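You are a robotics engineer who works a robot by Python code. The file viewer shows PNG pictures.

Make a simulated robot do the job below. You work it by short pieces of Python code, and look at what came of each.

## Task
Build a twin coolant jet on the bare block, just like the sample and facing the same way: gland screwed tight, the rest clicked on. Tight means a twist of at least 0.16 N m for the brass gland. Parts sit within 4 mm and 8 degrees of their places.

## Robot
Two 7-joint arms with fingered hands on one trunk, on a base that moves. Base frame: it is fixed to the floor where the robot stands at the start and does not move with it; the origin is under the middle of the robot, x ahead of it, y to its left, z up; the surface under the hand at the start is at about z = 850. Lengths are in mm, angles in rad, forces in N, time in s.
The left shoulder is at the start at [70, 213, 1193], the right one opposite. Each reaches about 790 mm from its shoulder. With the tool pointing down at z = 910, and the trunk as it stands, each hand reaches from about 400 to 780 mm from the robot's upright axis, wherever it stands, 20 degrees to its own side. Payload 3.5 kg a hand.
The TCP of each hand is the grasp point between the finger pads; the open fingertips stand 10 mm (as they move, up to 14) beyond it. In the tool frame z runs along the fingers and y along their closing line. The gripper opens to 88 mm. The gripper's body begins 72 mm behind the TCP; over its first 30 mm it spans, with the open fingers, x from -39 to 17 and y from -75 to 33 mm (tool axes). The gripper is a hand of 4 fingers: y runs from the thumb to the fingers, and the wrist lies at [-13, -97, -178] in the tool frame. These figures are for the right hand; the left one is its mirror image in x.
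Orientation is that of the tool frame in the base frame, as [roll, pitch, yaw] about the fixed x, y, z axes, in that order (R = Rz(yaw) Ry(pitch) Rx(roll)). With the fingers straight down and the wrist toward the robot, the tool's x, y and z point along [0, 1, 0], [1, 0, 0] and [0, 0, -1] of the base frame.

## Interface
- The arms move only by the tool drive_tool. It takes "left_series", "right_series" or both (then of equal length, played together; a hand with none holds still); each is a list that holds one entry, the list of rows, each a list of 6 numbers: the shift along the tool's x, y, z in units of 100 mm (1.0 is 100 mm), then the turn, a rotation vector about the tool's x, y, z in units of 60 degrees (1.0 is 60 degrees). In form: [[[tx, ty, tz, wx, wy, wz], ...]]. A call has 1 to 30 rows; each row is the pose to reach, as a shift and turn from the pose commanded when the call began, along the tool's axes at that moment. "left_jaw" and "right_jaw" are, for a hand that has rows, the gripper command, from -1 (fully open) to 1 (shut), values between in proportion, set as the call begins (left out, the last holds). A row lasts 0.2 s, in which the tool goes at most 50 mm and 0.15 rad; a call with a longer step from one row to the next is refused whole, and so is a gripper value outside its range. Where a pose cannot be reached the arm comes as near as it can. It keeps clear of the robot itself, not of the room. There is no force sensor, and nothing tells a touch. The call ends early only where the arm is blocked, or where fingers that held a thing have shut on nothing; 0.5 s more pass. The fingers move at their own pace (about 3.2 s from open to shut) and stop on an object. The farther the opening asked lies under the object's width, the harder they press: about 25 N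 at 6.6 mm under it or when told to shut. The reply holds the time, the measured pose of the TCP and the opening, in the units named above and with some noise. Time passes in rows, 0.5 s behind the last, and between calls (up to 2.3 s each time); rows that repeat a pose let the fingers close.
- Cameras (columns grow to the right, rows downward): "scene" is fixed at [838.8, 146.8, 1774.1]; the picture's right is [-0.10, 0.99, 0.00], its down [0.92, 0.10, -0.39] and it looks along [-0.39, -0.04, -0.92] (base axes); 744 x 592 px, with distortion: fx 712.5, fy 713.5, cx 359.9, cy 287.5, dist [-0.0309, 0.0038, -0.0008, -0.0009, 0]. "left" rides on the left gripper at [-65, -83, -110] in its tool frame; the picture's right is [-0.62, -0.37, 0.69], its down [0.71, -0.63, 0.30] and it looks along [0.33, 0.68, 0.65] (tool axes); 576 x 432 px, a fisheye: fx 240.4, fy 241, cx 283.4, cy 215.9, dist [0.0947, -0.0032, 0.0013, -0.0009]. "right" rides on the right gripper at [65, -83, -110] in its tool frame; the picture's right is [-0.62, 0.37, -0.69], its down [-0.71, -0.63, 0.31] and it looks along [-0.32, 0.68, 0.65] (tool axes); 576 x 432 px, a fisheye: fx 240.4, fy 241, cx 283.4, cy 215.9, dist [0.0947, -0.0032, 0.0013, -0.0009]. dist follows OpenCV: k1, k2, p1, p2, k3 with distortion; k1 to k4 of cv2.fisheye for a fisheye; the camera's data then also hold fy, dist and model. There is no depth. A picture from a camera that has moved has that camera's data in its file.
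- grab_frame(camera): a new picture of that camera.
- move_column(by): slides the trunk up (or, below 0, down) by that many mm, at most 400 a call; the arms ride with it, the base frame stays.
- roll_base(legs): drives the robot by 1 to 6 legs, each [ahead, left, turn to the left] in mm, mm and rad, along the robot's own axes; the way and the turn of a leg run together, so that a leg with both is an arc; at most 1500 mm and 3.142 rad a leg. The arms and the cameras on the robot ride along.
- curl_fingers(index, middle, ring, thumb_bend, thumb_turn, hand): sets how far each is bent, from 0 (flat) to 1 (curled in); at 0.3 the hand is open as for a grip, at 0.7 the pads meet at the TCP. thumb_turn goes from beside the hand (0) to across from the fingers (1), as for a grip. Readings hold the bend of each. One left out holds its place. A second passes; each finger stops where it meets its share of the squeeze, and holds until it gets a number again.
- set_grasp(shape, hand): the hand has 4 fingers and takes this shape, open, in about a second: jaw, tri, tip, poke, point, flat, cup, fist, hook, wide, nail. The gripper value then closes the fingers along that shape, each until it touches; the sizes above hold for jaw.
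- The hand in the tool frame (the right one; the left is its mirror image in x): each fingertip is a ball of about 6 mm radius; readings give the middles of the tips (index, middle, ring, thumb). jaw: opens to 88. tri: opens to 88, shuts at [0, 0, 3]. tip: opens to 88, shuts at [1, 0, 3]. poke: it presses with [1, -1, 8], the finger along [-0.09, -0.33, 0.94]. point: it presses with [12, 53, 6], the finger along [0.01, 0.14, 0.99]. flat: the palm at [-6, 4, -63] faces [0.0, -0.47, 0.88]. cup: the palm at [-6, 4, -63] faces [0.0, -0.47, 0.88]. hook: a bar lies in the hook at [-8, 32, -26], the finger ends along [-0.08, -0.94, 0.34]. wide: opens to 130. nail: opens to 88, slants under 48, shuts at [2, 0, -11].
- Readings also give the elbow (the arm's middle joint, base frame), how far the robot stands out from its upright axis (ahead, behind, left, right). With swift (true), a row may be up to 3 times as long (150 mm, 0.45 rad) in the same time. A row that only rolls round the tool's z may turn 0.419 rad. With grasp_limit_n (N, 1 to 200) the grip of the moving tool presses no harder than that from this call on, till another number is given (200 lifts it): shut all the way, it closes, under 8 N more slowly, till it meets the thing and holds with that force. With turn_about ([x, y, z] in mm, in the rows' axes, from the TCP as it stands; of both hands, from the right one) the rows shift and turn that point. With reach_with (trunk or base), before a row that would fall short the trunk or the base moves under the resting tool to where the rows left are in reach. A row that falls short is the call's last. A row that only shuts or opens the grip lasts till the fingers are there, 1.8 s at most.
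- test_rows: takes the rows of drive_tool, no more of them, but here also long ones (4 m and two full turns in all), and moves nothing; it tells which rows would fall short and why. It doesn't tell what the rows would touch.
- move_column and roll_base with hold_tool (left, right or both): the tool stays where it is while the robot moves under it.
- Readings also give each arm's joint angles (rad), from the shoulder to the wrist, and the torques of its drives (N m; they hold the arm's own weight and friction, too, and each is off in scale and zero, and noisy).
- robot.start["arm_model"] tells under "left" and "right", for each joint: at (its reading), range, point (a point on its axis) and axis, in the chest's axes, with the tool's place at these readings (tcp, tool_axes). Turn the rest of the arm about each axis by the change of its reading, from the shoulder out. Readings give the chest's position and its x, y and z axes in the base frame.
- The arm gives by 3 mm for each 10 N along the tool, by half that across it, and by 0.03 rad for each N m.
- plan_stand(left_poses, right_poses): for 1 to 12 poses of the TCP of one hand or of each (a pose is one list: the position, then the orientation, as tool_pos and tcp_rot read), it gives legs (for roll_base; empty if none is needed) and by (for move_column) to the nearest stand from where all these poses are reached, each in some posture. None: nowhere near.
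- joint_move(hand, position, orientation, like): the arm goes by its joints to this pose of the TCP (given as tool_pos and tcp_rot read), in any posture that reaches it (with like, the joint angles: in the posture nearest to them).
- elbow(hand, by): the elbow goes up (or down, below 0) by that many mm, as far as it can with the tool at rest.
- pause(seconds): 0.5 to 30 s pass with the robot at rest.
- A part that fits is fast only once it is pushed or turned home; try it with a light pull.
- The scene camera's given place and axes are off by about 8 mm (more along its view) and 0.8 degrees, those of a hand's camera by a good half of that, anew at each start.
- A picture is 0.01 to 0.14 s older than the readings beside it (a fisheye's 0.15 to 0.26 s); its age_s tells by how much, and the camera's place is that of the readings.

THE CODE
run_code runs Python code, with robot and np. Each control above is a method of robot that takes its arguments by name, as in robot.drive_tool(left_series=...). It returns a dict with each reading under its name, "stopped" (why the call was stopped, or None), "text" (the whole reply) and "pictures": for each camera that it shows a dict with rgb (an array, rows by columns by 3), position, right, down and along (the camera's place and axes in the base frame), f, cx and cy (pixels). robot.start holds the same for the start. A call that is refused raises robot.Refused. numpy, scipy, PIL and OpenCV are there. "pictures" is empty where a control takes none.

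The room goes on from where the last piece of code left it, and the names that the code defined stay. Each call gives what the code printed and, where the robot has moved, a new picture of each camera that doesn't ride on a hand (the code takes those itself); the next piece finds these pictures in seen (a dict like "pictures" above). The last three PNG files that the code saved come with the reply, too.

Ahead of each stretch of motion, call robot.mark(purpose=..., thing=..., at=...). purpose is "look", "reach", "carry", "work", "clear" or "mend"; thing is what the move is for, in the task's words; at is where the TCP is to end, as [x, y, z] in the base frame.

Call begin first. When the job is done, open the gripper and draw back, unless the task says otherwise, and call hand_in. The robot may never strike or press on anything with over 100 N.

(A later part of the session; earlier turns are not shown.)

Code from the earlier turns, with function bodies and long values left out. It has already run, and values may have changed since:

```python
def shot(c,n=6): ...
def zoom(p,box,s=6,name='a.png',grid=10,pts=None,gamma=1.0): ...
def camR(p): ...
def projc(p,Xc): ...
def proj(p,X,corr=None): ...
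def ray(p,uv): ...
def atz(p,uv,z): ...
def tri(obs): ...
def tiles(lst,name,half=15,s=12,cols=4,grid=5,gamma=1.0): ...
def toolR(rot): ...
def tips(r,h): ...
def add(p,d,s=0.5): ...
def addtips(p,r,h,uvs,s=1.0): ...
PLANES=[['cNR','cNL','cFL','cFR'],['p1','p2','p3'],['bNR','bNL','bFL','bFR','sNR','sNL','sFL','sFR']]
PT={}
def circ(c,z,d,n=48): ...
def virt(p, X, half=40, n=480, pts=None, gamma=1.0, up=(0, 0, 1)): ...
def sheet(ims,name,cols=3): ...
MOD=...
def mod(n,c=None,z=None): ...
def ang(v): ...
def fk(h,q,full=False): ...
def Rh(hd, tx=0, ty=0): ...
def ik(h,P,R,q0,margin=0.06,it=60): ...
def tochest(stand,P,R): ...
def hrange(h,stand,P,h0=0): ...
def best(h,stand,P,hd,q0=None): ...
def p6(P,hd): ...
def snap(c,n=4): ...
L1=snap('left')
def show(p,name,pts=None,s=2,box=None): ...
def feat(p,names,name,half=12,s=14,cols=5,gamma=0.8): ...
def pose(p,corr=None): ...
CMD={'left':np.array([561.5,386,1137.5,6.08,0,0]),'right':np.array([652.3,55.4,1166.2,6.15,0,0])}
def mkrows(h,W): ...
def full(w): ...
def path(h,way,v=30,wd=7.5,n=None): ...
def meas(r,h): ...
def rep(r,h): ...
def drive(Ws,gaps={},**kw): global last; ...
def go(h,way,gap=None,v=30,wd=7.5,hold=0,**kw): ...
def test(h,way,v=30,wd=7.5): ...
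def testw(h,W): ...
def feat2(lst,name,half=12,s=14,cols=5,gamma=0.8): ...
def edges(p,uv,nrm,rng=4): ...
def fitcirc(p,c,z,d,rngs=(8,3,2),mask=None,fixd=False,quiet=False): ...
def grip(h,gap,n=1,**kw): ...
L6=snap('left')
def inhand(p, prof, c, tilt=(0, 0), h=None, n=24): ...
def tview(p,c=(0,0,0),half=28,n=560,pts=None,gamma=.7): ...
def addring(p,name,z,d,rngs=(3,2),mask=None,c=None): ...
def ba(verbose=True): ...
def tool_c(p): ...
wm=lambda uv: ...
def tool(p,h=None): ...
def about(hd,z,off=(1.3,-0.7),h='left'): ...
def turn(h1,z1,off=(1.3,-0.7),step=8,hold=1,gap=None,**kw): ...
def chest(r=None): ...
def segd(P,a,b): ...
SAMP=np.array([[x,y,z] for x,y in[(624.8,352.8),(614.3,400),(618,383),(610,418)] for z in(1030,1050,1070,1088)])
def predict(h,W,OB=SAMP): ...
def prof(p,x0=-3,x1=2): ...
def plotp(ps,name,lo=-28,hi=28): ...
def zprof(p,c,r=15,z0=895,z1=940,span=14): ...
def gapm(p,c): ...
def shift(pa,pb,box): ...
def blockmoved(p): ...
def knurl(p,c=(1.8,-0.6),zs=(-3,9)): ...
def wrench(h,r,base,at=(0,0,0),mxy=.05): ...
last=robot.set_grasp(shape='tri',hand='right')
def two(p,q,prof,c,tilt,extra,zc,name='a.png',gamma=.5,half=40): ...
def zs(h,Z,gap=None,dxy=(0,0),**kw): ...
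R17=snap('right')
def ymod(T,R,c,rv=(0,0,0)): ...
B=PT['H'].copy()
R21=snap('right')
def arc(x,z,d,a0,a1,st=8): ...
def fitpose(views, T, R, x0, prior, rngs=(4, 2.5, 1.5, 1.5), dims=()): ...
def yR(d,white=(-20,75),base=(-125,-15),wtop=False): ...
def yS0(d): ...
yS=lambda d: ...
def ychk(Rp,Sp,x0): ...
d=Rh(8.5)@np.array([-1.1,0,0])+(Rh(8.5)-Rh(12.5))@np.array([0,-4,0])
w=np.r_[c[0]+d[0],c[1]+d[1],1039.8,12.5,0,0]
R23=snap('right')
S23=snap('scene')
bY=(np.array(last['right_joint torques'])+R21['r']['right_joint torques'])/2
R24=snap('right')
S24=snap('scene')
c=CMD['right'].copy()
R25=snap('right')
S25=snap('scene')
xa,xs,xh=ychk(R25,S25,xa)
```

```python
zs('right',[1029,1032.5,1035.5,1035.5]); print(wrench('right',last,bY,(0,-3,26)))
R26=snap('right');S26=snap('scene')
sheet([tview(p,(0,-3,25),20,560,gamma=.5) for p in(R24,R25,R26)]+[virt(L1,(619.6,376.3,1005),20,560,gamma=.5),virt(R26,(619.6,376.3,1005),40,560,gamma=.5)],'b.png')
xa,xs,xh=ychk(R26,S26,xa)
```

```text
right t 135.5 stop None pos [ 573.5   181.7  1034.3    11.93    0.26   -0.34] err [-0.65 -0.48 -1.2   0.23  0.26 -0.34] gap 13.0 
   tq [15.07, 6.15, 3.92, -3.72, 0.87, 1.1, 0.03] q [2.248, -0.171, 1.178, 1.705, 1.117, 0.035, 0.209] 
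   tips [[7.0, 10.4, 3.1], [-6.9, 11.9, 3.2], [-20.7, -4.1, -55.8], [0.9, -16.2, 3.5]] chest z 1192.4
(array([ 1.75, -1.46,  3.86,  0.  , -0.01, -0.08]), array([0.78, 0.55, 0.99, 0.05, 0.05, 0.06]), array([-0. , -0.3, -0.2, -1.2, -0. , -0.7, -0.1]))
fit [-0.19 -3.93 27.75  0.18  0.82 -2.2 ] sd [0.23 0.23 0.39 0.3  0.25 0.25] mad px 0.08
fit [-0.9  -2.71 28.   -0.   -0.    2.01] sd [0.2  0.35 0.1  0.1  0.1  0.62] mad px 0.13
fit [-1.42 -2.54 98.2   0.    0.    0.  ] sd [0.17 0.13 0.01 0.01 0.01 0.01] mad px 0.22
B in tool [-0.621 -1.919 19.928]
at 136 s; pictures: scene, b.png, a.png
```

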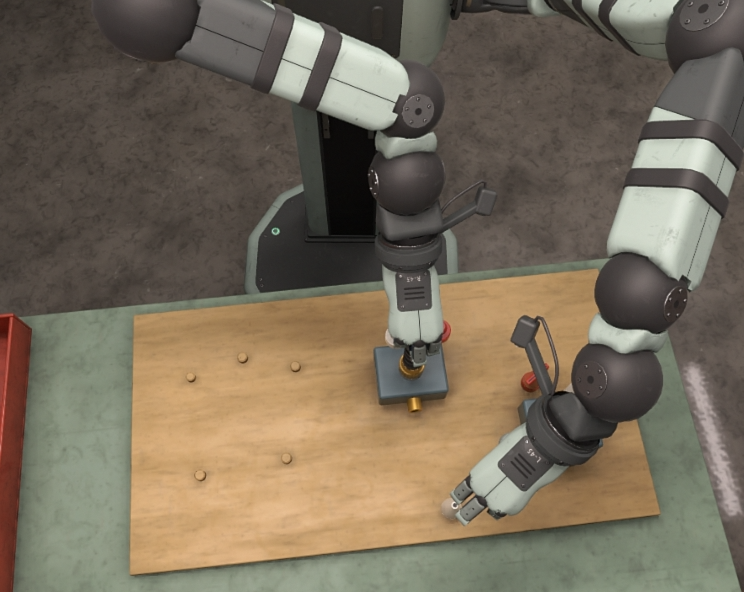

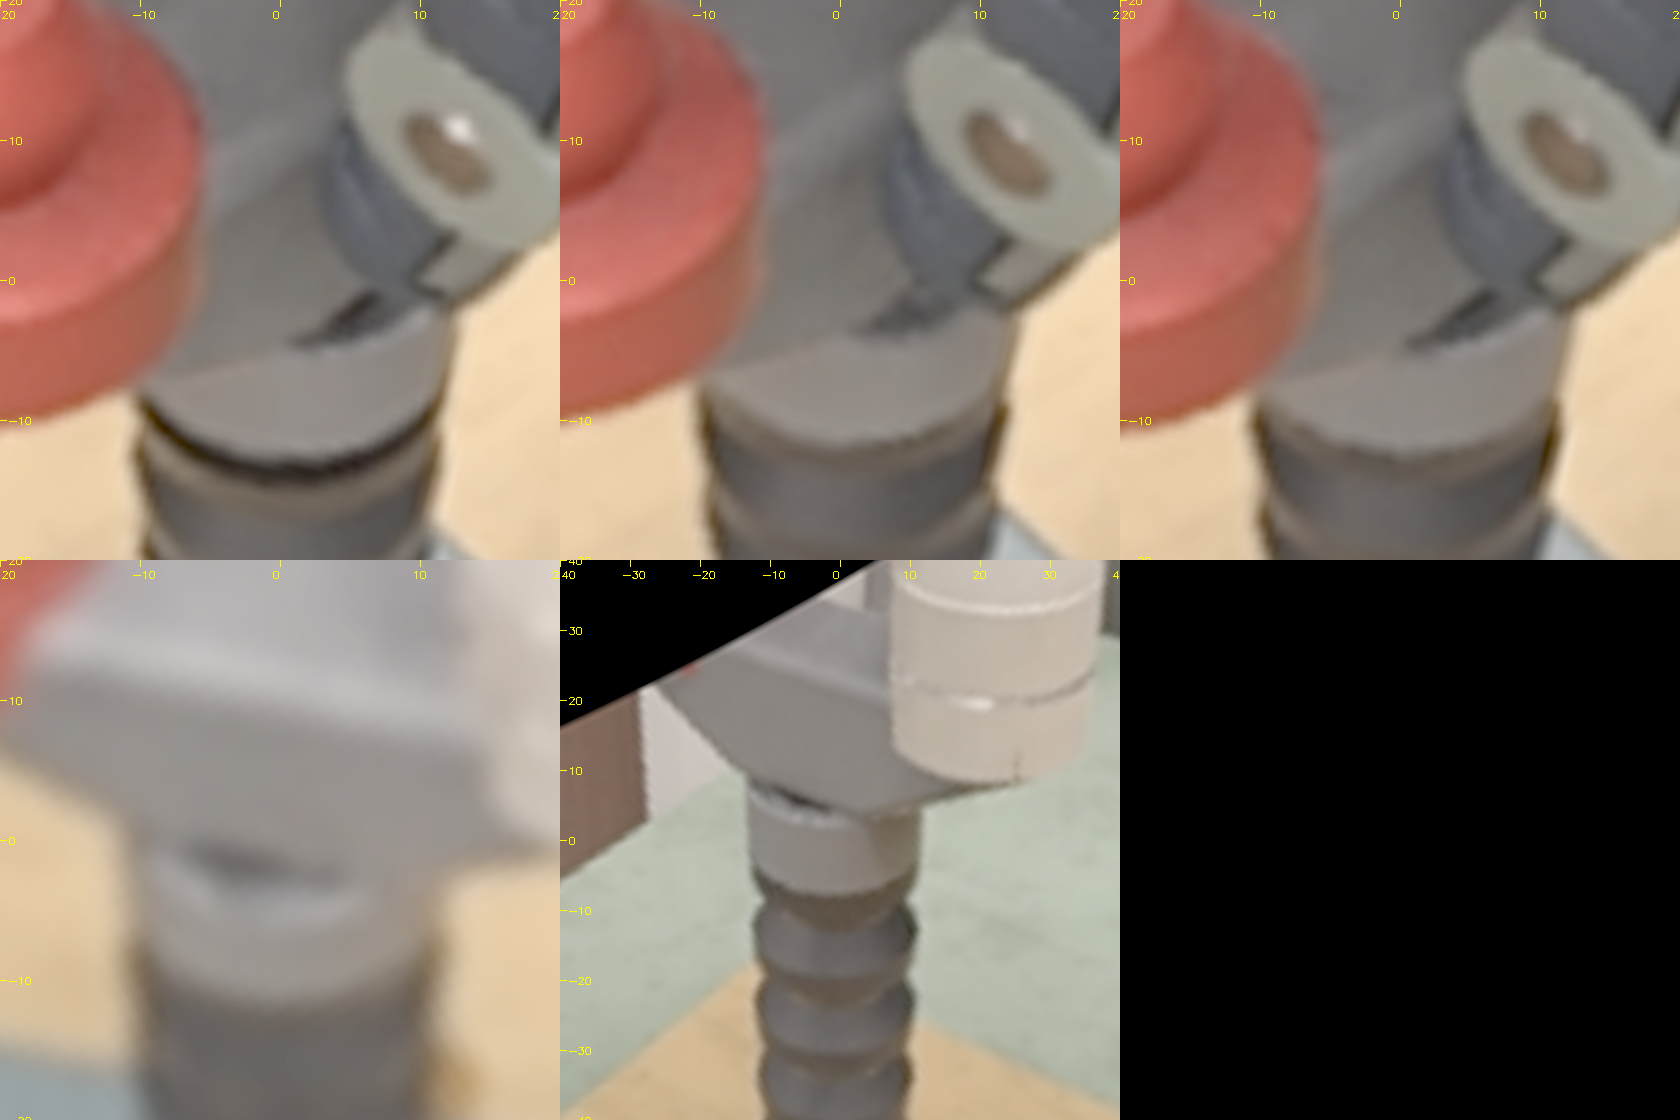

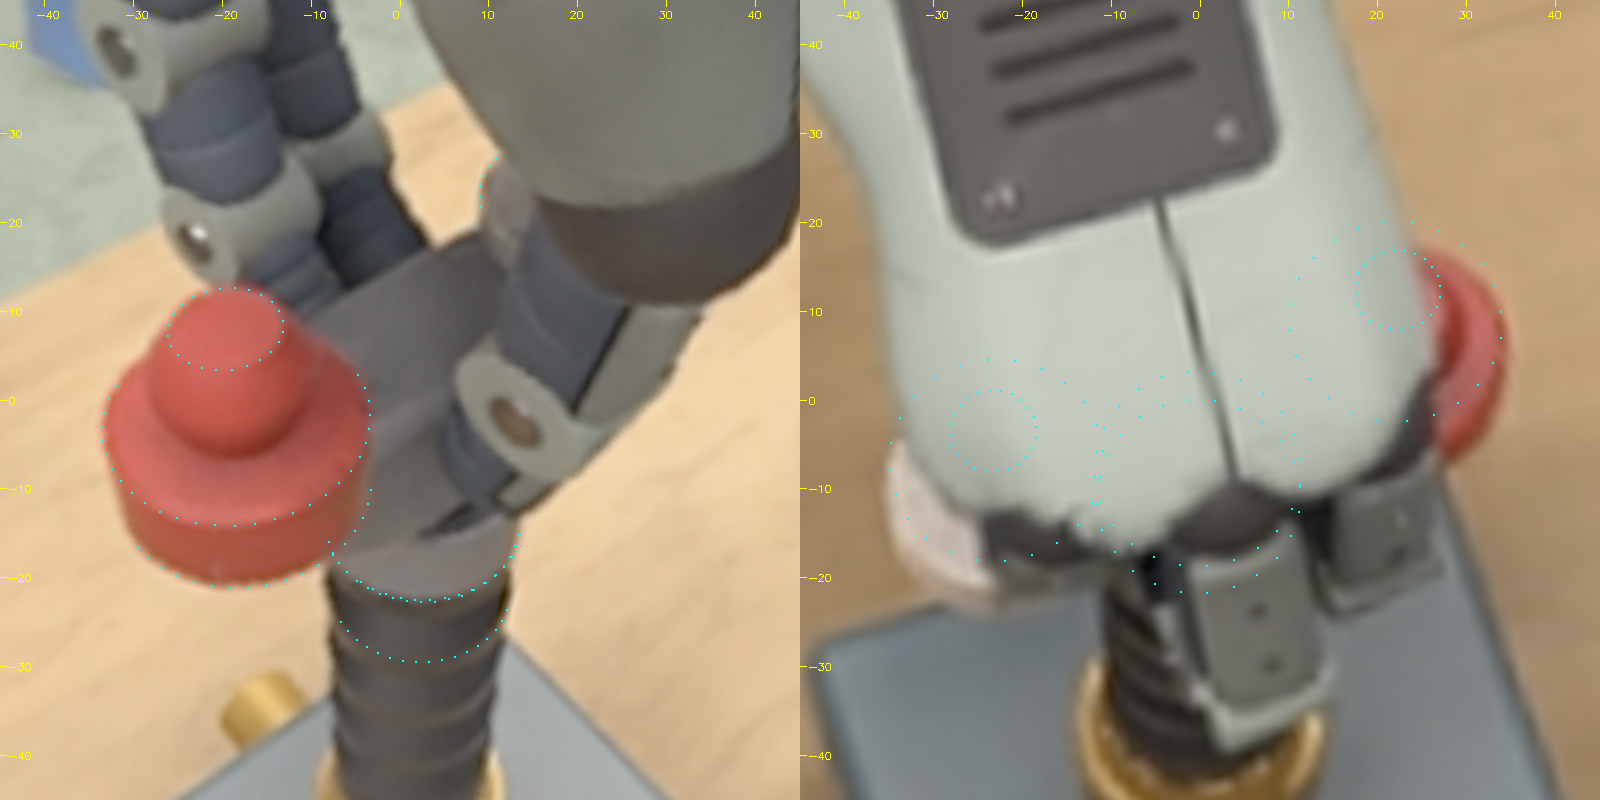

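```python
robot.mark(purpose='clear',thing='Y piece',at=[620,-20,1120])
c=CMD['right'].copy()
zs('right',[1033,1033],gap=44)
if last['right_finger_gap']<32: grip('right',44,1)
go('right',[(c[0],c[1]-2,1072,13),(586,120,1105,28),(620,-20,1120,60)],v=32,hold=1)
R27=snap('right');S27=snap('scene');L27=snap('left')
u=np.array([np.cos(np.radians(102.5)),np.sin(np.radians(102.5)),0])
PT['Yr']=np.r_[B[:2],1052]+24*u;PT['Yw']=np.r_[B[:2],1052]-24*u
feat2([(S27,'Yr'),(S27,'Yw'),(R27,'Yr'),(R27,'Yw'),(R27,'wh'),(L27,'wh'),(R27,'p1'),(R27,'p2')],'c.png',half=16,s=12,cols=4)
show(R27,'b.png')
Wn=PT['wh']
ASM=np.array([[*(B[:2]+k*u[:2]),z] for k in(-24,0,24) for z in(1030,1052)])
for ob in(SAMP,ASM): predict('left',[(728,255,1030,-25),(732,250,990,-5),(*Wn[:2],930,8),(*Wn[:2],880,8)],ob)
```

```text
right t 136.4 stop None pos [ 573.9   180.8  1035.     11.76    0.09   -0.29] err [-0.25 -1.38  2.    0.06  0.09 -0.29] gap 17.1 
   tq [12.4, 4.49, 3.64, -3.53, 0.13, 0.63, -0.02] q [2.246, -0.175, 1.176, 1.702, 1.115, 0.038, 0.211] 
   tips [[6.7, 12.7, 4.4], [-5.7, 14.3, 3.8], [-20.7, -4.1, -55.8], [0.7, -19.2, 3.0]] chest z 1192.6
right t 137.0 stop None pos [ 573.8   181.   1034.8    11.87    0.09   -0.29] err [-0.35 -1.18  1.8   0.17  0.09 -0.29] gap 42.7 
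   tq [13.1, 4.34, 4.14, -3.26, 0.13, 0.54, 0.03] q [2.246, -0.175, 1.176, 1.702, 1.115, 0.038, 0.211] 
   tips [[7.3, 27.9, 4.2], [-6.8, 28.3, 3.5], [-21.5, -5.9, -46.6], [0.0, -29.3, 3.2]] chest z 1192.6
right t 140.1 stop None pos [ 618.5   -20.7  1121.2    59.71    0.09    0.34] err [-1.5  -0.7   1.2  -0.29  0.09  0.34] gap 42.9 
   tq [12.56, -2.53, 6.51, -3.3, -0.99, 0.26, 0.05] q [2.367, 0.745, 1.072, 1.894, 0.771, -0.382, -1.148] 
   tips [[7.3, 27.9, 4.2], [-6.8, 28.3, 3.5], [-21.5, -5.9, -46.6], [0.0, -29.3, 3.2]] chest z 1193.0
[('scene', 'Yr', (440.4, 326.1)), ('scene', 'Yw', (396.7, 330.6)), ('right', 'Yr', (205.2, 70.0)), ('right', 'Yw', (204.9, 98.5)), ('right', 'wh', (248.7, 157.0)), ('left', 'wh', (368.3, 266.4)), ('right', 'p1', (131.1, 249.2)), ('right', 'p2', (117.8, 301.3))]
[ 728.  255. 1030.  -25.] True [ 2.17  0.44  0.68  1.42  0.41 -0.29 -0.92] elbow [ 395.  390. 1330.] j5 [ 592.  314. 1256.] d fore/wrist/cam 175 130 133
[732. 250. 990.  -5.] True [ 2.1   0.36  0.71  1.47  0.56 -0.03 -0.58] elbow [ 413.  370. 1317.] j5 [ 592.  274. 1225.] d fore/wrist/cam 161 115 162
[734. 247. 930.   8.] True [ 1.96  0.27  0.72  1.42  0.65  0.13 -0.35] elbow [ 436.  347. 1282.] j5 [ 600.  244. 1171.] d fore/wrist/cam 139 110 186
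[734. 247. 880.   8.] True [ 1.84  0.25  0.7   1.35  0.58  0.19 -0.36] elbow [ 446.  342. 1249.] j5 [ 603.  246. 1122.] d fore/wrist/cam 114 107 190
[ 728.  255. 1030.  -25.] True [ 2.17  0.44  0.68  1.42  0.41 -0.29 -0.92] elbow [ 395.  390. 1330.] j5 [ 592.  314. 1256.] d fore/wrist/cam 233 203 110
[732. 250. 990.  -5.] True [ 2.1   0.36  0.71  1.47  0.56 -0.03 -0.58] elbow [ 413.  370. 1317.] j5 [ 592.  274. 1225.] d fore/wrist/cam 188 152 88
[734. 247. 930.   8.] True [ 1.96  0.27  0.72  1.42  0.65  0.13 -0.35] elbow [ 436.  347. 1282.] j5 [ 600.  244. 1171.] d fore/wrist/cam 130 99 87
[734. 247. 880.   8.] True [ 1.84  0.25  0.7   1.35  0.58  0.19 -0.36] elbow [ 446.  342. 1249.] j5 [ 603.  246. 1122.] d fore/wrist/cam 90 78 95
at 140 s; pictures: scene, c.png, b.png
```

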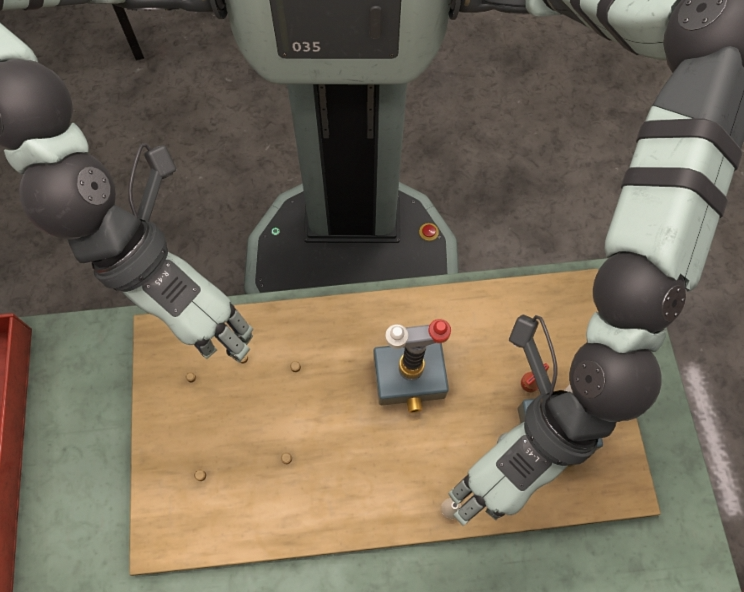

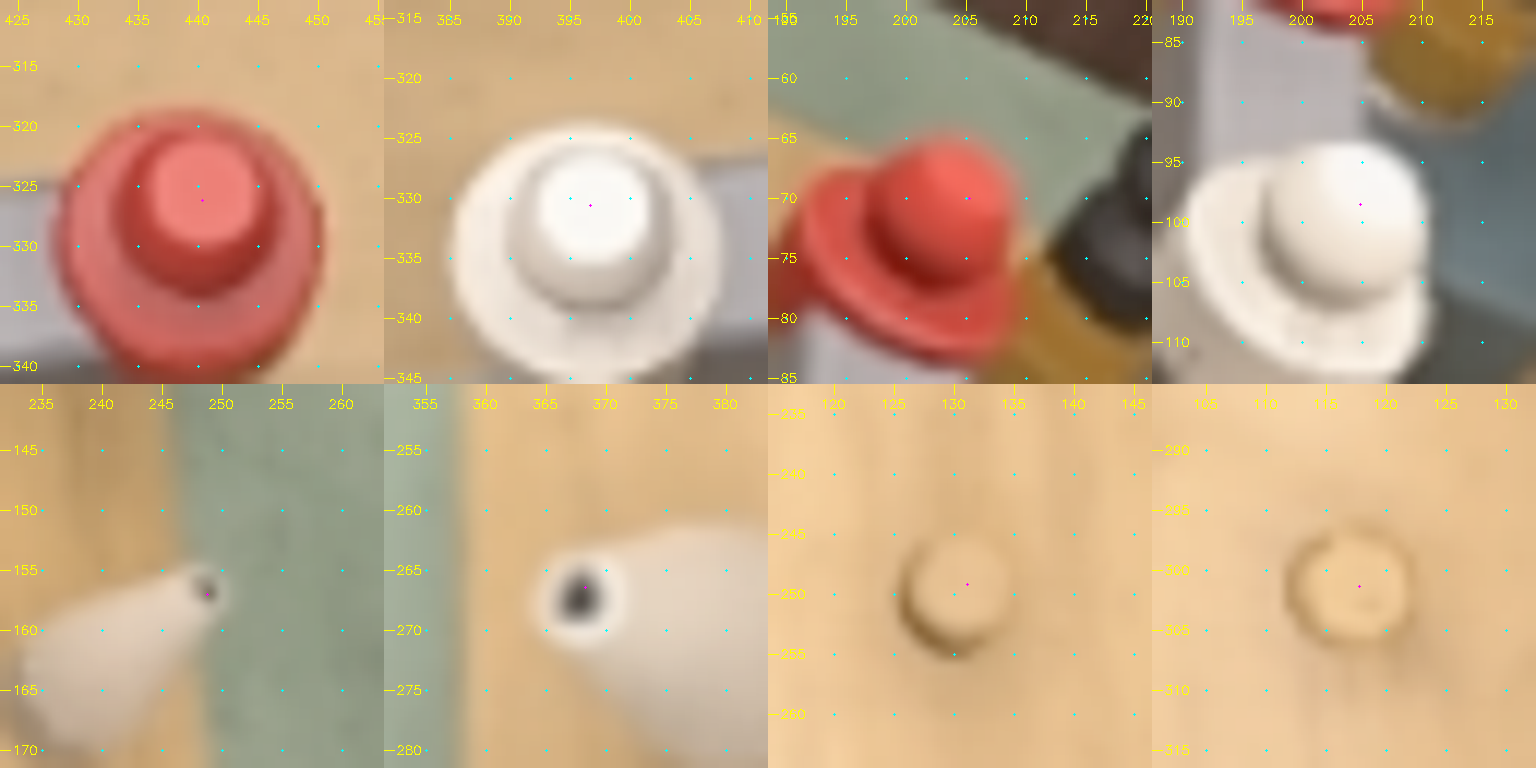

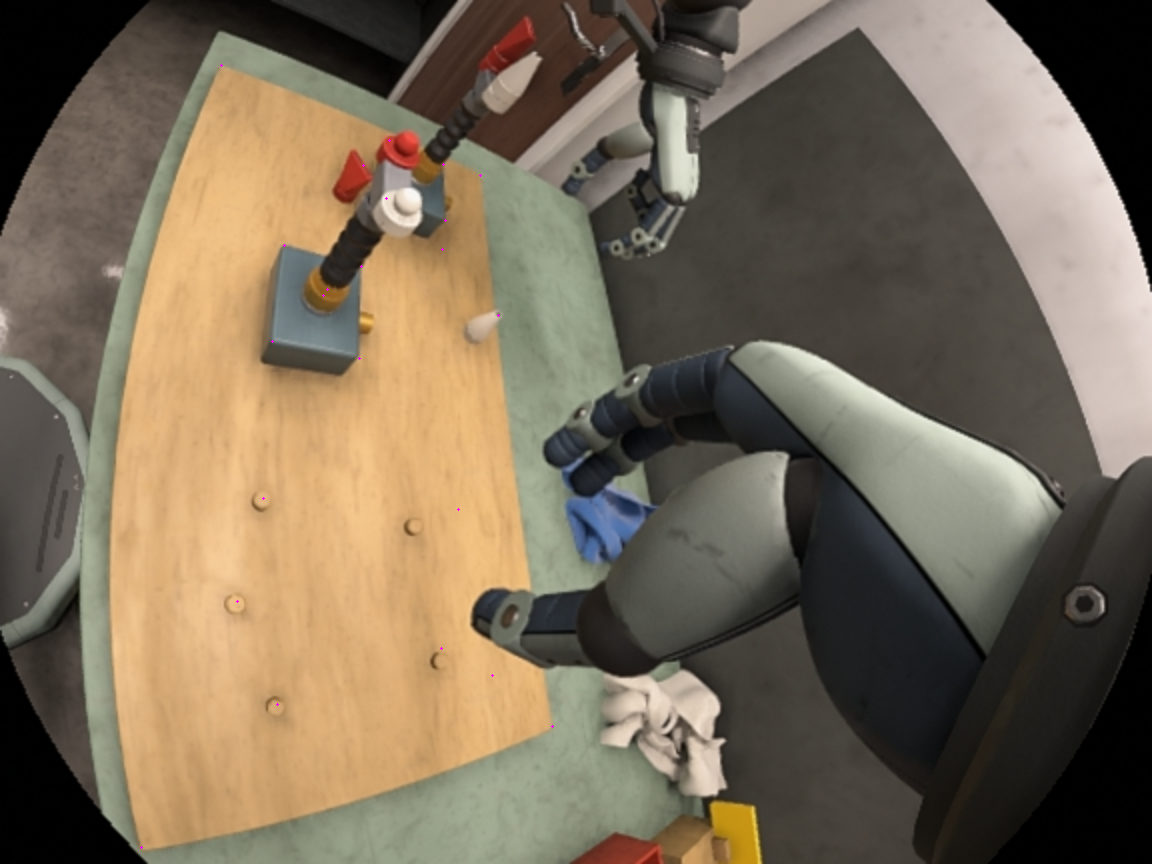

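```python
add(S27,dict(Yr=(440.4,325.5),Yw=(396.9,330.8)),0.3);add(R27,dict(Yr=(205,68.6),Yw=(205.4,97.2),wh=(248.6,156.6),p1=(130.8,249),p2=(117.5,301.4)))
PLANES.append(['Yr','Yw'])
ba(['Yr','Yw','wh','redtip','H','cFL']); print('Y heading',ang(PT['Yr']-PT['Yw']),np.linalg.norm(PT['Yr']-PT['Yw']))
Wn=PT['wh']; eL=np.array([-1.4,-0.2,0.5])
robot.mark(purpose='reach',thing='white nozzle',at=[float(Wn[0]),float(Wn[1]),877.5])
go('left',[(732,251,1005,-12),(Wn[0]-eL[0],Wn[1]-eL[1],927,0)],gap=42,v=24,hold=2)
L28=snap('left');R28=snap('right')
MOD['wh']=[(0,24.6),(12,24.6),(46.5,9)];ZB=863.7
sheet([virt(L28,[*Wn[:2],890],35,600,gamma=1,pts=mod('wh')),virt(L6,[*Wn[:2],890],35,600,gamma=1,pts=mod('wh')),virt(L6,[*PT['sw'][:2],1060],35,600,gamma=1,pts=mod('wh',PT['sw'],1040.5))]+[virt(p,[*PT['redtip'][:2],888],35,600,gamma=.6) for p in(R17,R26,R27)],'a.png')
print(tool(L28)[0])
```

```text
scene [  5.289  -0.66   -9.024   7.66  -10.007  -5.804] [2.3 2.2 1.2 2.7 2.7 1.7]
left [  2.764   0.543  -2.064  -3.882   3.2   -10.155] [0.5 0.5 0.6 2.1 1.9 1.8]
right [ 1.328  0.546  9.08  -1.12   2.487  5.261] [0.5 0.5 0.7 1.9 2.  1.8]
  picture shift (base) right [-0.02  0.35 -0.06] [1.1 0.2 0.3]
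  picture shift (base) right [-0.21 -0.39 -0.34] [-0.5  0.4 -0.2]
  picture shift (base) left [-0.09  0.31 -0.04] [0.7 0.2 0.3]
  picture shift (base) right [ 0.23 -0.03 -0.13] [-0.2 -0.2 -0.6]
washer d, bias [30.799  0.217]
H [ 570.6  180.8 1014.8] [0.7 0.6 1.6] [(0.0, -0.0), (-0.0, 0.0)]
Yr [ 565.   204.1 1053.1] [0.6 0.5 0.9] [(0.0, -0.0), (0.1, 0.1)]
Yw [ 576.3  157.6 1053.1] [0.5 0.5 0.9] [(0.0, -0.1), (0.1, 0.2)]
cFL [712.1 507.1 864.1] [1.  1.  1.1] [(0.1, 0.1), (-0.0, 0.0), (0.2, -0.1), (-0.2, 0.2)]
redtip [561.6 341.1 909.1] [0.7 0.8 1.2] [(-0.1, -0.1), (-0.1, 0.1), (-0.0, -0.0)]
wh [733.9 246.6 910.3] [0.6 0.5 0.8] [(0.1, -0.1), (0.1, -0.1), (0.1, 0.0), (0.2, -0.1), (0.2, 0.0), (0.0, 0.1), (0.1, -0.2), (0.4, 0.1), (0.4, -0.4), (0.2, -0.0), (0.0, 0.4), (-0.0, 0.1)]
Y heading 103.64809482416143 47.86996267062452
left t 143.4 stop None pos [734.9  246.9  928.2   -0.22   0.09  -0.06] err [-0.4   0.14  1.2  -0.22  0.09 -0.06] gap 41.7 
   tq [14.16, -0.13, 3.51, -3.03, -0.48, 0.37, -0.02] q [1.967, 0.318, 0.702, 1.442, 0.546, 0.105, -0.497] 
   tips [[-7.5, 26.6, 4.7], [7.8, 26.6, 3.7], [20.9, -6.5, -47.1], [0.1, -27.0, 1.3]] chest z 1193.0
[735.839 246.019 928.445]
at 143 s; pictures: scene, a.png
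```

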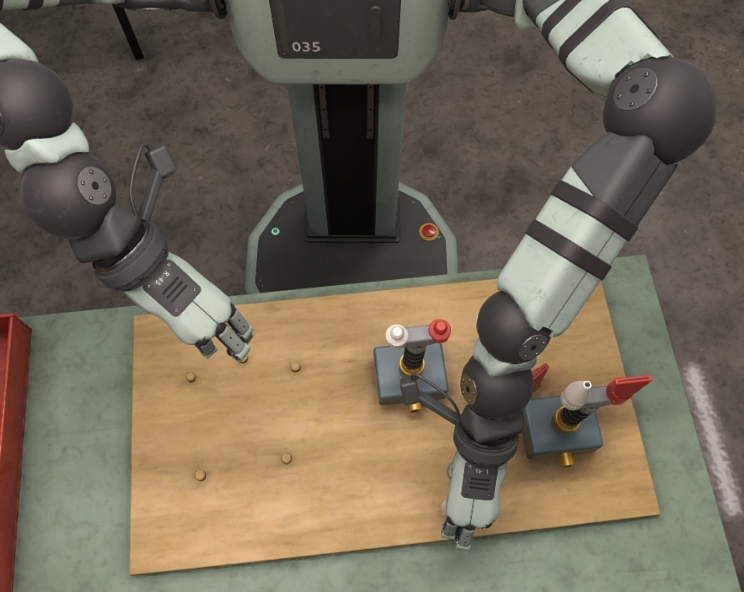

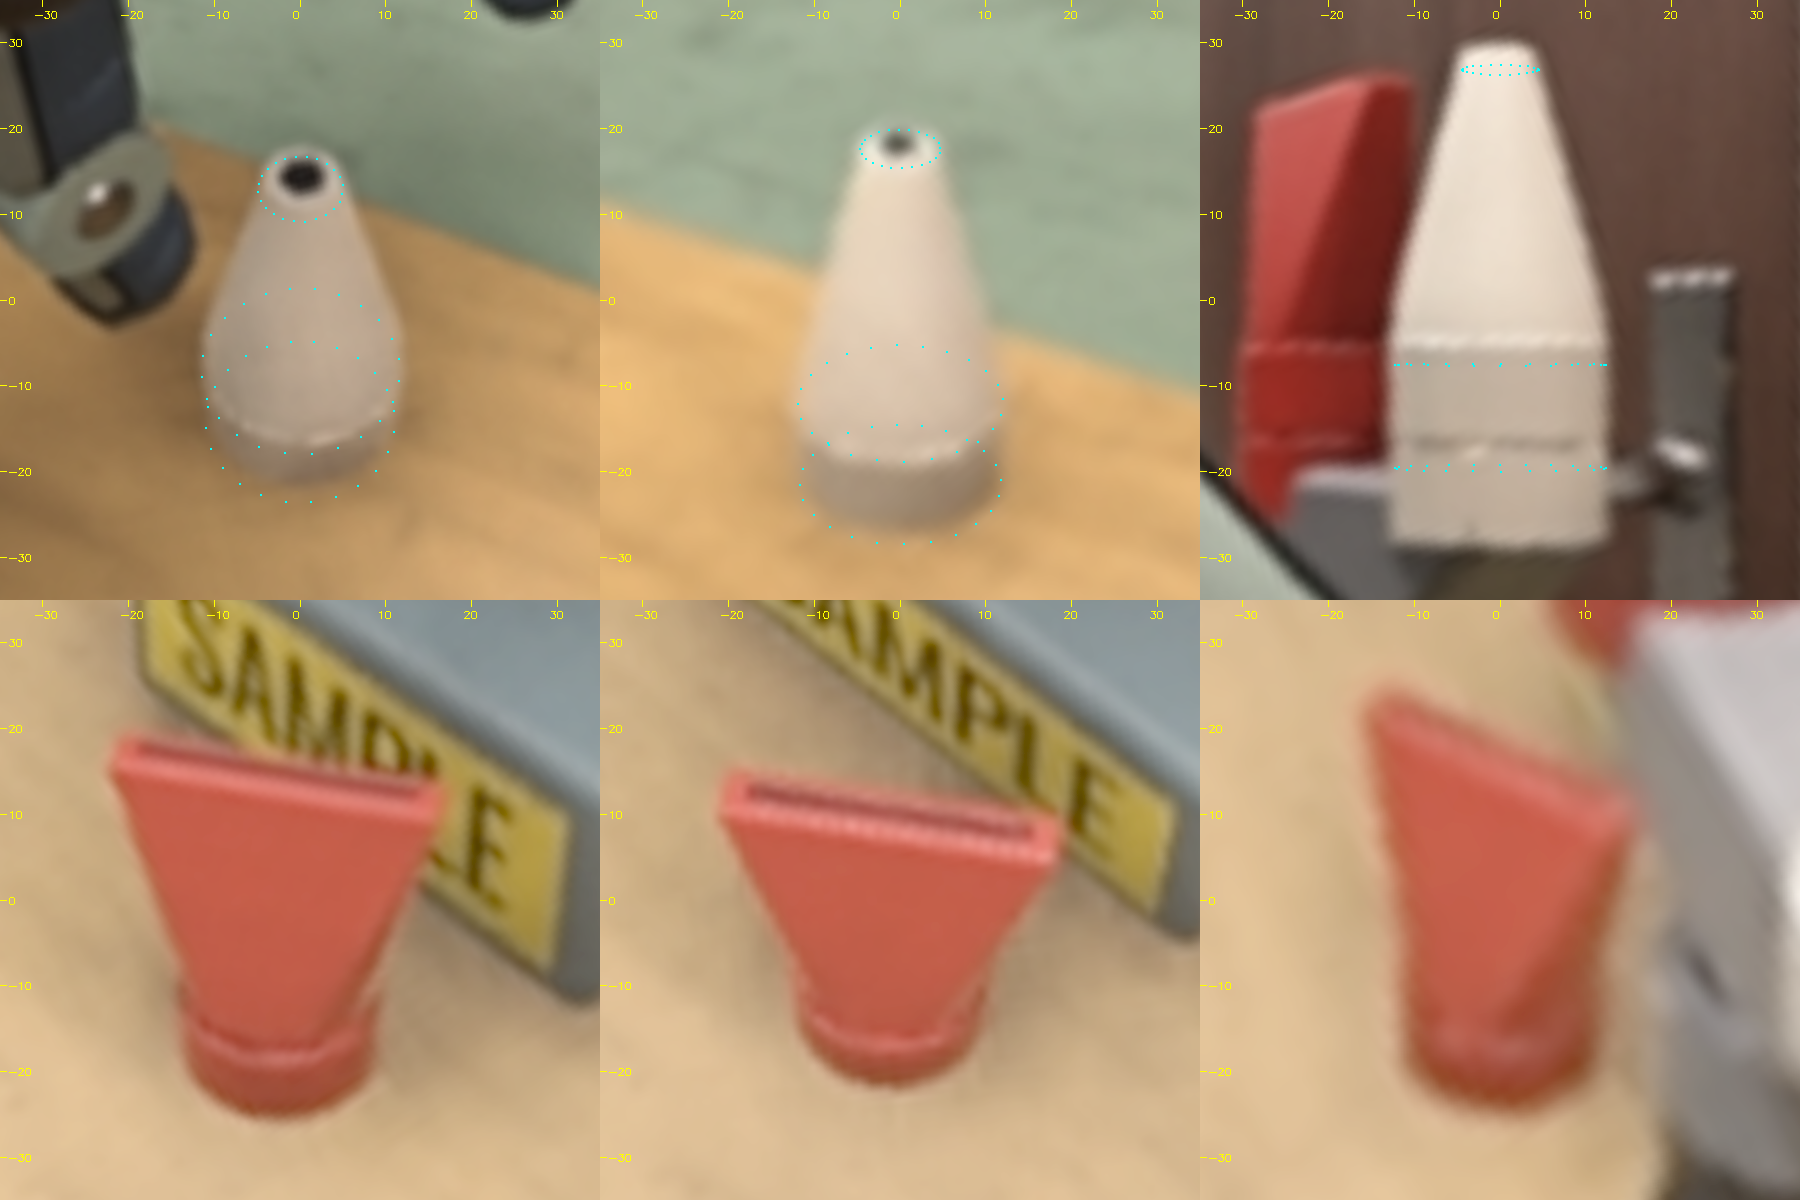

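```python
c=CMD['left'].copy()
go('left',[(c[0]-0.3,c[1]+0.3,877.2,0)],v=16,hold=1)
L29=snap('left'); print(tool(L29)[0])
grip('left',0,2,grasp_limit_n=12)
L30=snap('left');R30=snap('right')
MOD['wh']=[(0,24.6),(11.5,24.6),(46,9)]
sheet([tview(p,(0,0,-5),40,600,gamma=.8,pts=inhand(p,MOD['wh'],(0,0,13.5))) for p in(L29,L30)]+[virt(R30,[*Wn[:2],890],40,600,gamma=.8)],'a.png')
```

```text
left t 144.6 stop None pos [733.6  246.7  878.4   -0.22   0.09  -0.06] err [-1.4  -0.36  1.2  -0.22  0.09 -0.06] gap 41.7 
   tq [15.08, -0.87, 3.63, -2.79, -0.48, 0.24, -0.03] q [1.854, 0.293, 0.668, 1.382, 0.471, 0.157, -0.511] 
   tips [[-7.5, 26.6, 4.7], [7.8, 26.6, 3.7], [20.9, -6.5, -47.1], [0.1, -27.0, 1.3]] chest z 1193.1
[736.316 246.208 879.256]
left t 146.7 stop None pos [736.1  246.1  879.    -0.22   0.03  -0.06] err [ 1.1  -0.96  1.8  -0.22  0.03 -0.06] gap 16.5 
   tq [14.76, -0.52, 3.27, -2.44, -0.33, 0.26, 0.01] q [1.855, 0.293, 0.67, 1.382, 0.471, 0.157, -0.511] 
   tips [[-7.8, 12.0, 2.8], [6.6, 12.9, 3.4], [21.0, -6.0, -52.2], [0.6, -17.3, 1.7]] chest z 1193.0
at 147 s; pictures: scene, a.png
```

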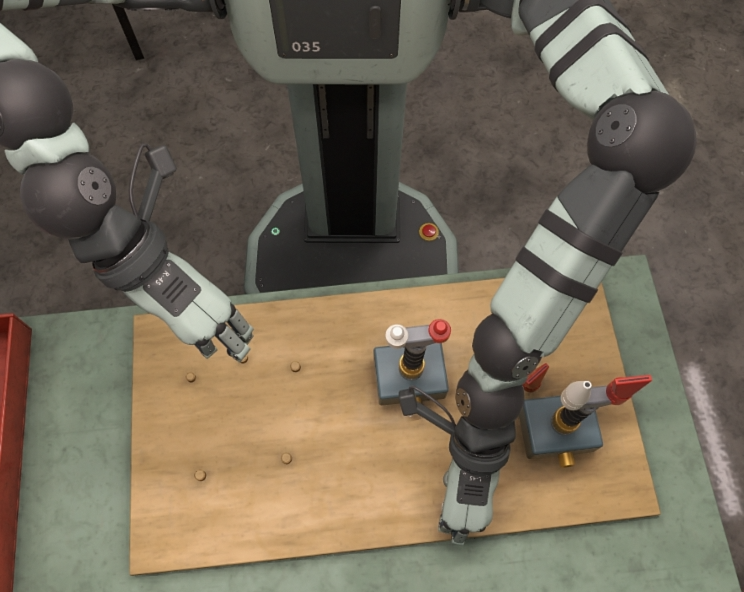

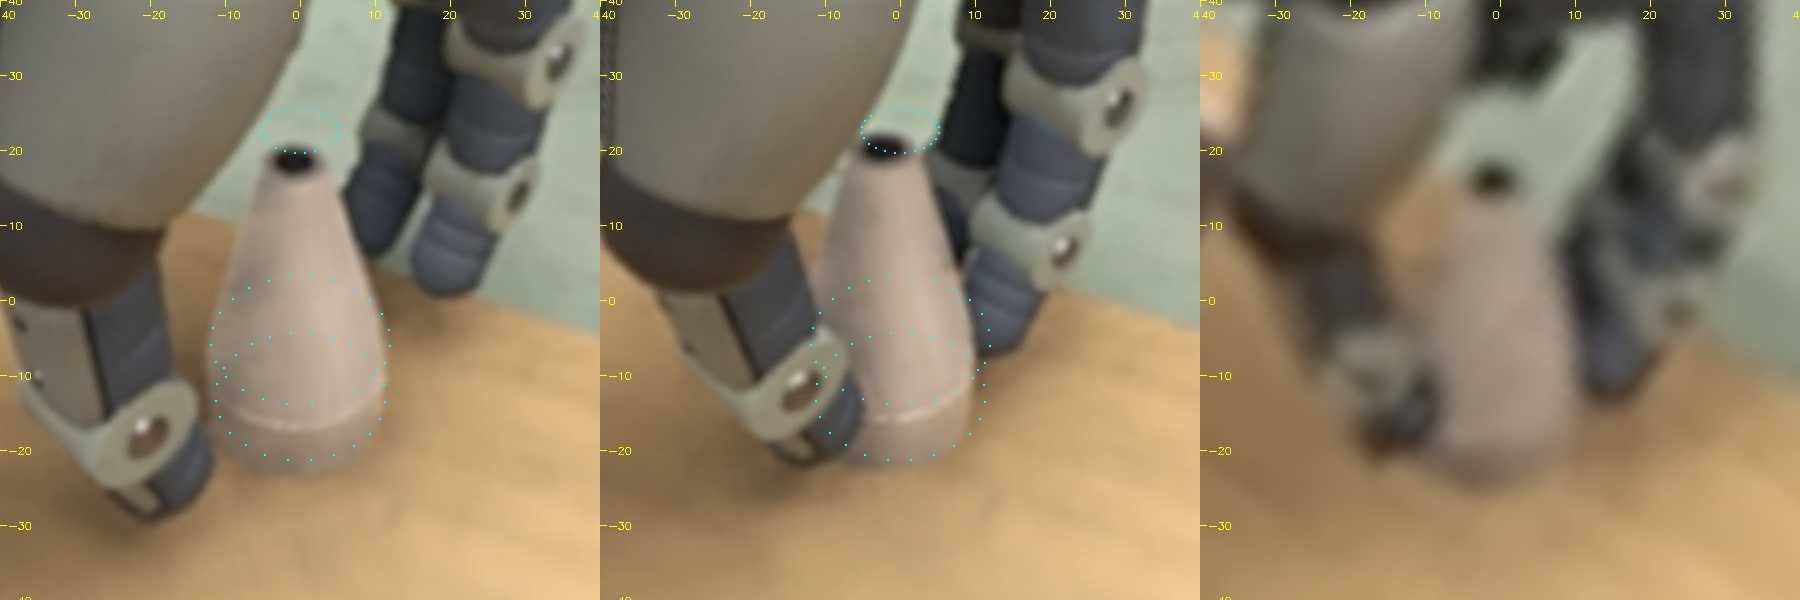

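```python
B=PT['Yw'].copy(); c=CMD['left'].copy(); eL=np.array([-1.2,-0.3,0.8]); hd=-10
tg=B-Rh(hd)@np.array([0.5,-2.2,0])-eL
way=[(c[0],c[1],900,0),(718,237,1010,-3),(635,190,1076,-8),(*tg[:2],1074,hd)]
test('left',way+[(*tg[:2],1045,hd)]); predict('left',way,ASM)
robot.mark(purpose='carry',thing='white nozzle',at=[float(tg[0]),float(tg[1]),1056])
W=[np.r_[c[:2],c[2]+4,c[3:]]]+list(path('left',way,v=30))
drive({'left':W+[W[-1]]*2})
L31=snap('left');R31=snap('right');S31=snap('scene')
YM=np.vstack([circ(PT[k],z,d,24) for k in('Yw','Yr') for z,d in((1053.1,9.9),(1041.3,24.8))])
two(L31,R31,MOD['wh'],(0.5,-2.2,15),(0,0),YM,1065,gamma=.9,half=45)
```

```text
14 every row is in reach
left fingertips at the last pose, as now bent (base frame): [[589.0, 147.0, 1042.0], [593.0, 161.0, 1042.0], [576.0, 178.0, 1097.0], [562.0, 159.0, 1043.0]]
[735. 247. 900.   0.] True [ 1.9   0.3   0.68  1.39  0.5   0.13 -0.51] elbow [ 439.  355. 1264.] j5 [ 601.  264. 1140.] d fore/wrist/cam 112 94 82
[ 718.  237. 1010.   -3.] True [ 2.17  0.35  0.73  1.55  0.63 -0.01 -0.49] elbow [ 405.  366. 1335.] j5 [ 578.  257. 1245.] d fore/wrist/cam 201 156 90
[ 635.  190. 1076.   -8.] True [ 2.42  0.41  0.84  1.91  0.75 -0.02 -0.35] elbow [ 355.  375. 1391.] j5 [ 497.  222. 1311.] d fore/wrist/cam 269 204 139
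[ 580.  157. 1074.  -10.] True [ 2.49  0.39  0.91  2.13  0.8   0.05 -0.18] elbow [ 342.  368. 1406.] j5 [ 446.  194. 1312.] d fore/wrist/cam 286 216 167
left t 149.8 stop None pos [ 579.    156.7  1074.2    -9.79   -0.03    0.  ] err [-0.55 -0.36  0.2   0.21 -0.03  0.  ] gap 16.5 
   tq [9.5, 0.42, 3.53, -3.6, -0.17, 0.32, -0.03] q [2.489, 0.398, 0.927, 2.14, 0.82, 0.054, -0.161] 
   tips [[-8.0, 11.2, 4.3], [8.4, 12.9, 3.1], [20.3, -3.9, -55.2], [0.6, -17.3, 1.7]] chest z 1193.0
at 150 s; pictures: scene, a.png
```

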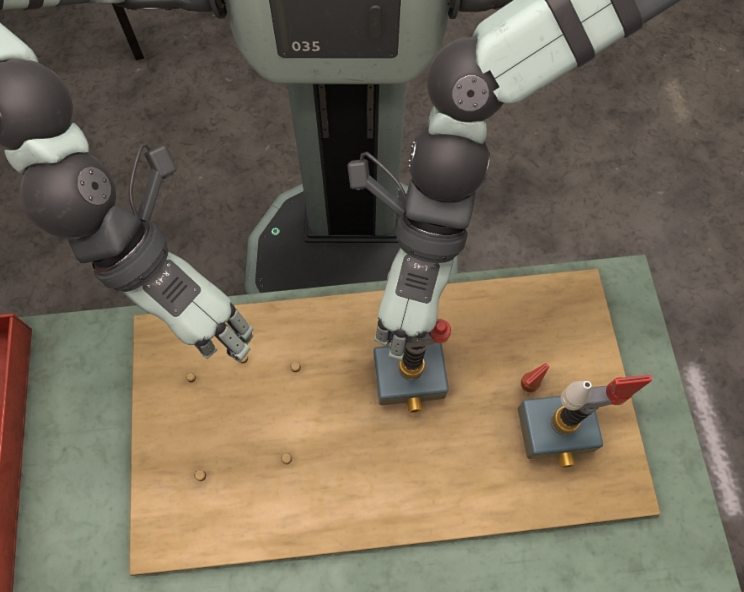

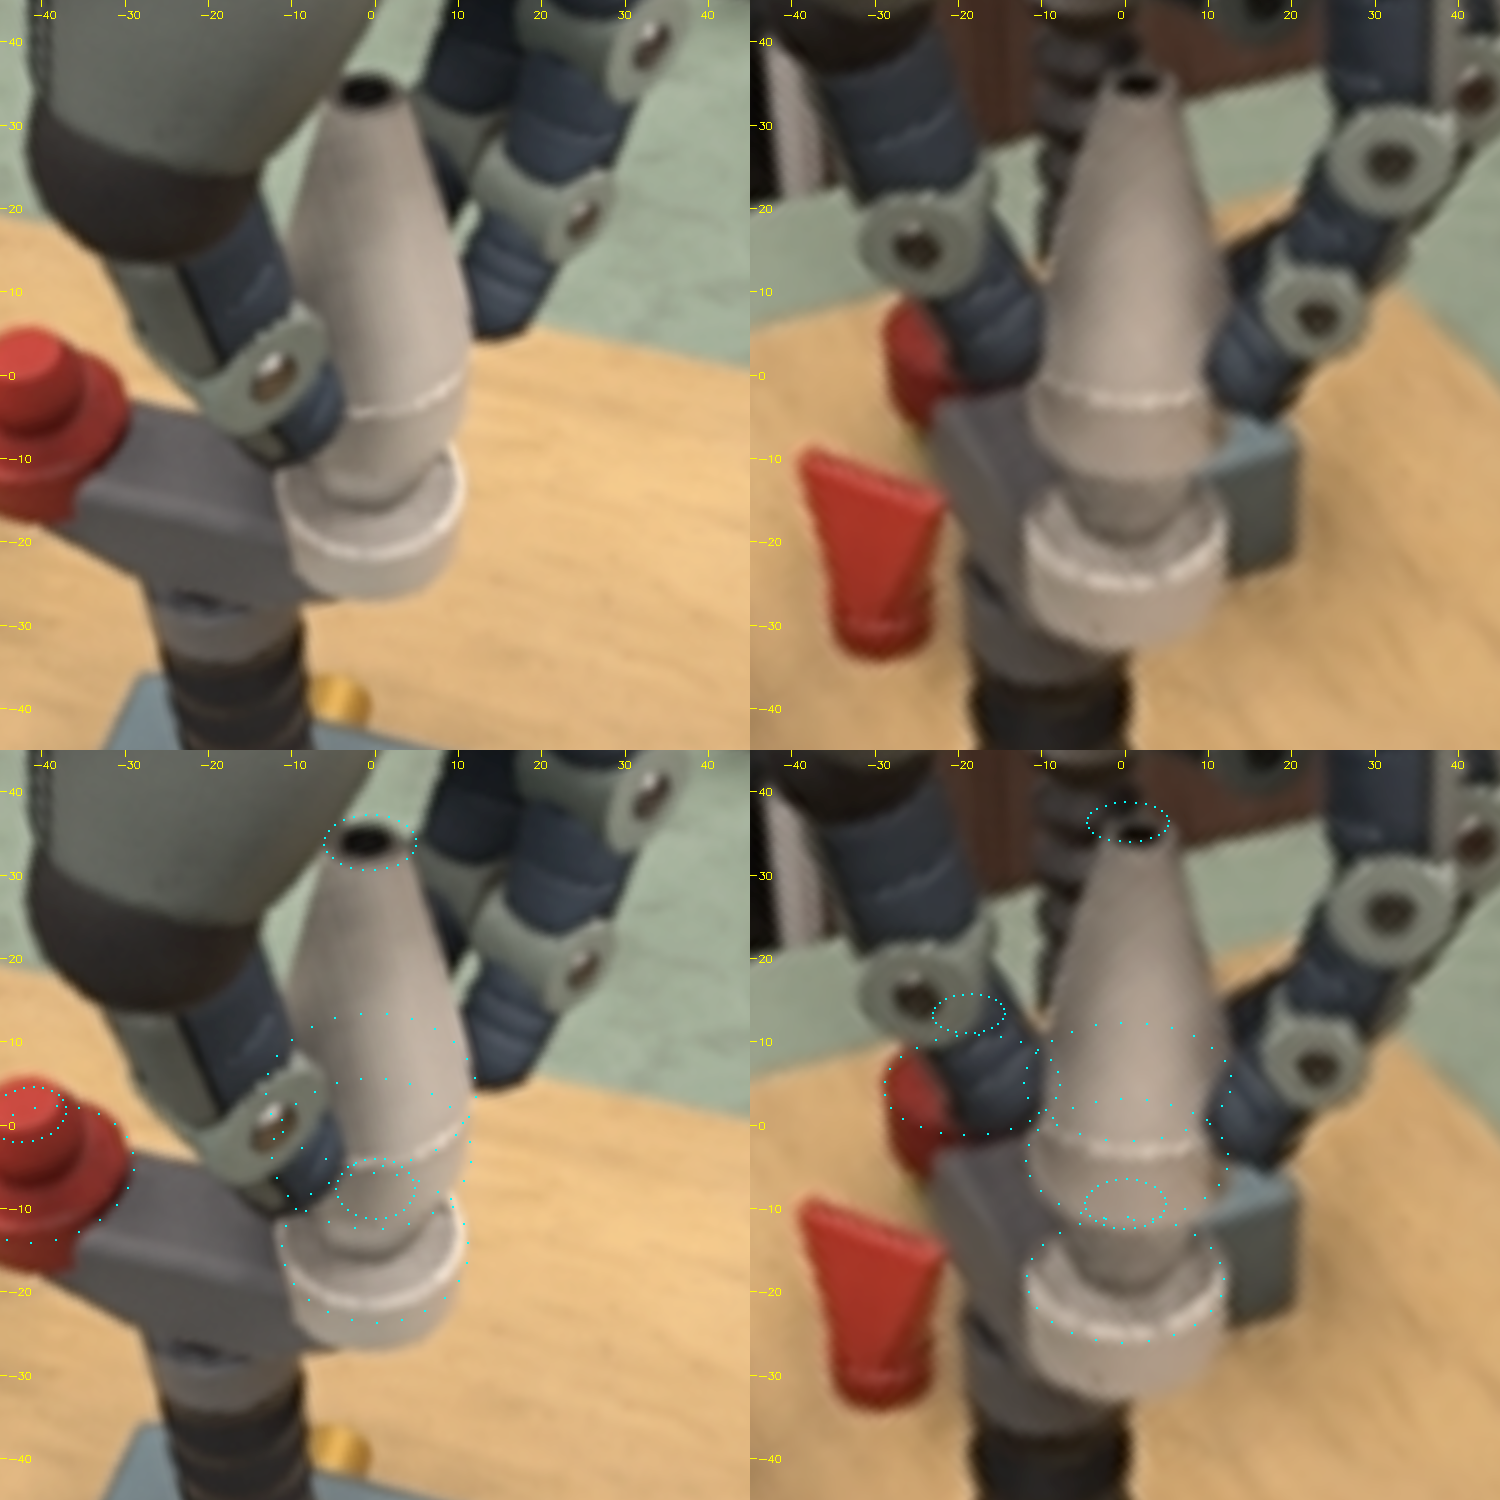

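```python
bW=np.array(last['left_joint torques'])
robot.mark(purpose='work',thing='white nozzle',at=[float(tg[0]),float(tg[1]),1058])
zs('left',[1071,1066,1062,1059,1056.5,1054.5],dxy=(-0.8,-0.6)); w=wrench('left',last,bW,(0,-2,14)); print(w)
L32=snap('left');R32=snap('right')
if w[0][2]>-12: zs('left',[1052.5,1051,1051]); print(wrench('left',last,bW,(0,-2,14)))
L33=snap('left');R33=snap('right')
sheet([tview(p,(0,0,5),30,600,gamma=.9) for p in(L31,L32,L33)]+[virt(p,[*B[:2],1052],30,600,gamma=.9) for p in(R31,R32,R33)],'a.png')
```

```text
left t 151.5 stop None pos [ 578.3   155.9  1058.9    -9.9    -0.26   -0.06] err [-0.45 -0.56  4.4   0.1  -0.26 -0.06] gap 17.0 
   tq [7.62, -0.68, 2.05, -2.19, 0.26, -0.14, -0.04] q [2.442, 0.396, 0.927, 2.149, 0.82, 0.108, -0.159] 
   tips [[-7.9, 11.8, 3.7], [8.4, 12.9, 3.1], [20.3, -3.9, -55.2], [0.6, -17.3, 1.7]] chest z 1193.0
(array([-0.33,  0.57, -5.22,  0.01, -0.01,  0.07]), array([0.94, 0.53, 1.06, 0.05, 0.05, 0.06]), array([-0.5,  1.6, -0. , -0.6, -0.4, -0.5, -0.1]))
left t 152.1 stop None pos [ 578.7   155.   1058.     -9.79   -0.38   -0.11] err [-0.05 -1.46  7.    0.21 -0.38 -0.11] gap 16.9 
   tq [5.39, -2.0, 0.78, -1.36, 0.12, -0.6, -0.07] q [2.438, 0.393, 0.925, 2.147, 0.819, 0.113, -0.159] 
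   tips [[-6.7, 10.2, 2.7], [8.2, 14.0, 2.3], [20.3, -3.9, -55.2], [0.6, -17.3, 1.7]] chest z 1193.7
(array([  0.91,  -0.65, -11.82,   0.02,  -0.  ,   0.03]), array([0.94, 0.52, 1.06, 0.05, 0.05, 0.06]), array([-1.1,  2.7,  0.5,  0.1, -0.3, -0. , -0.1]))
at 152 s; pictures: scene, a.png
```

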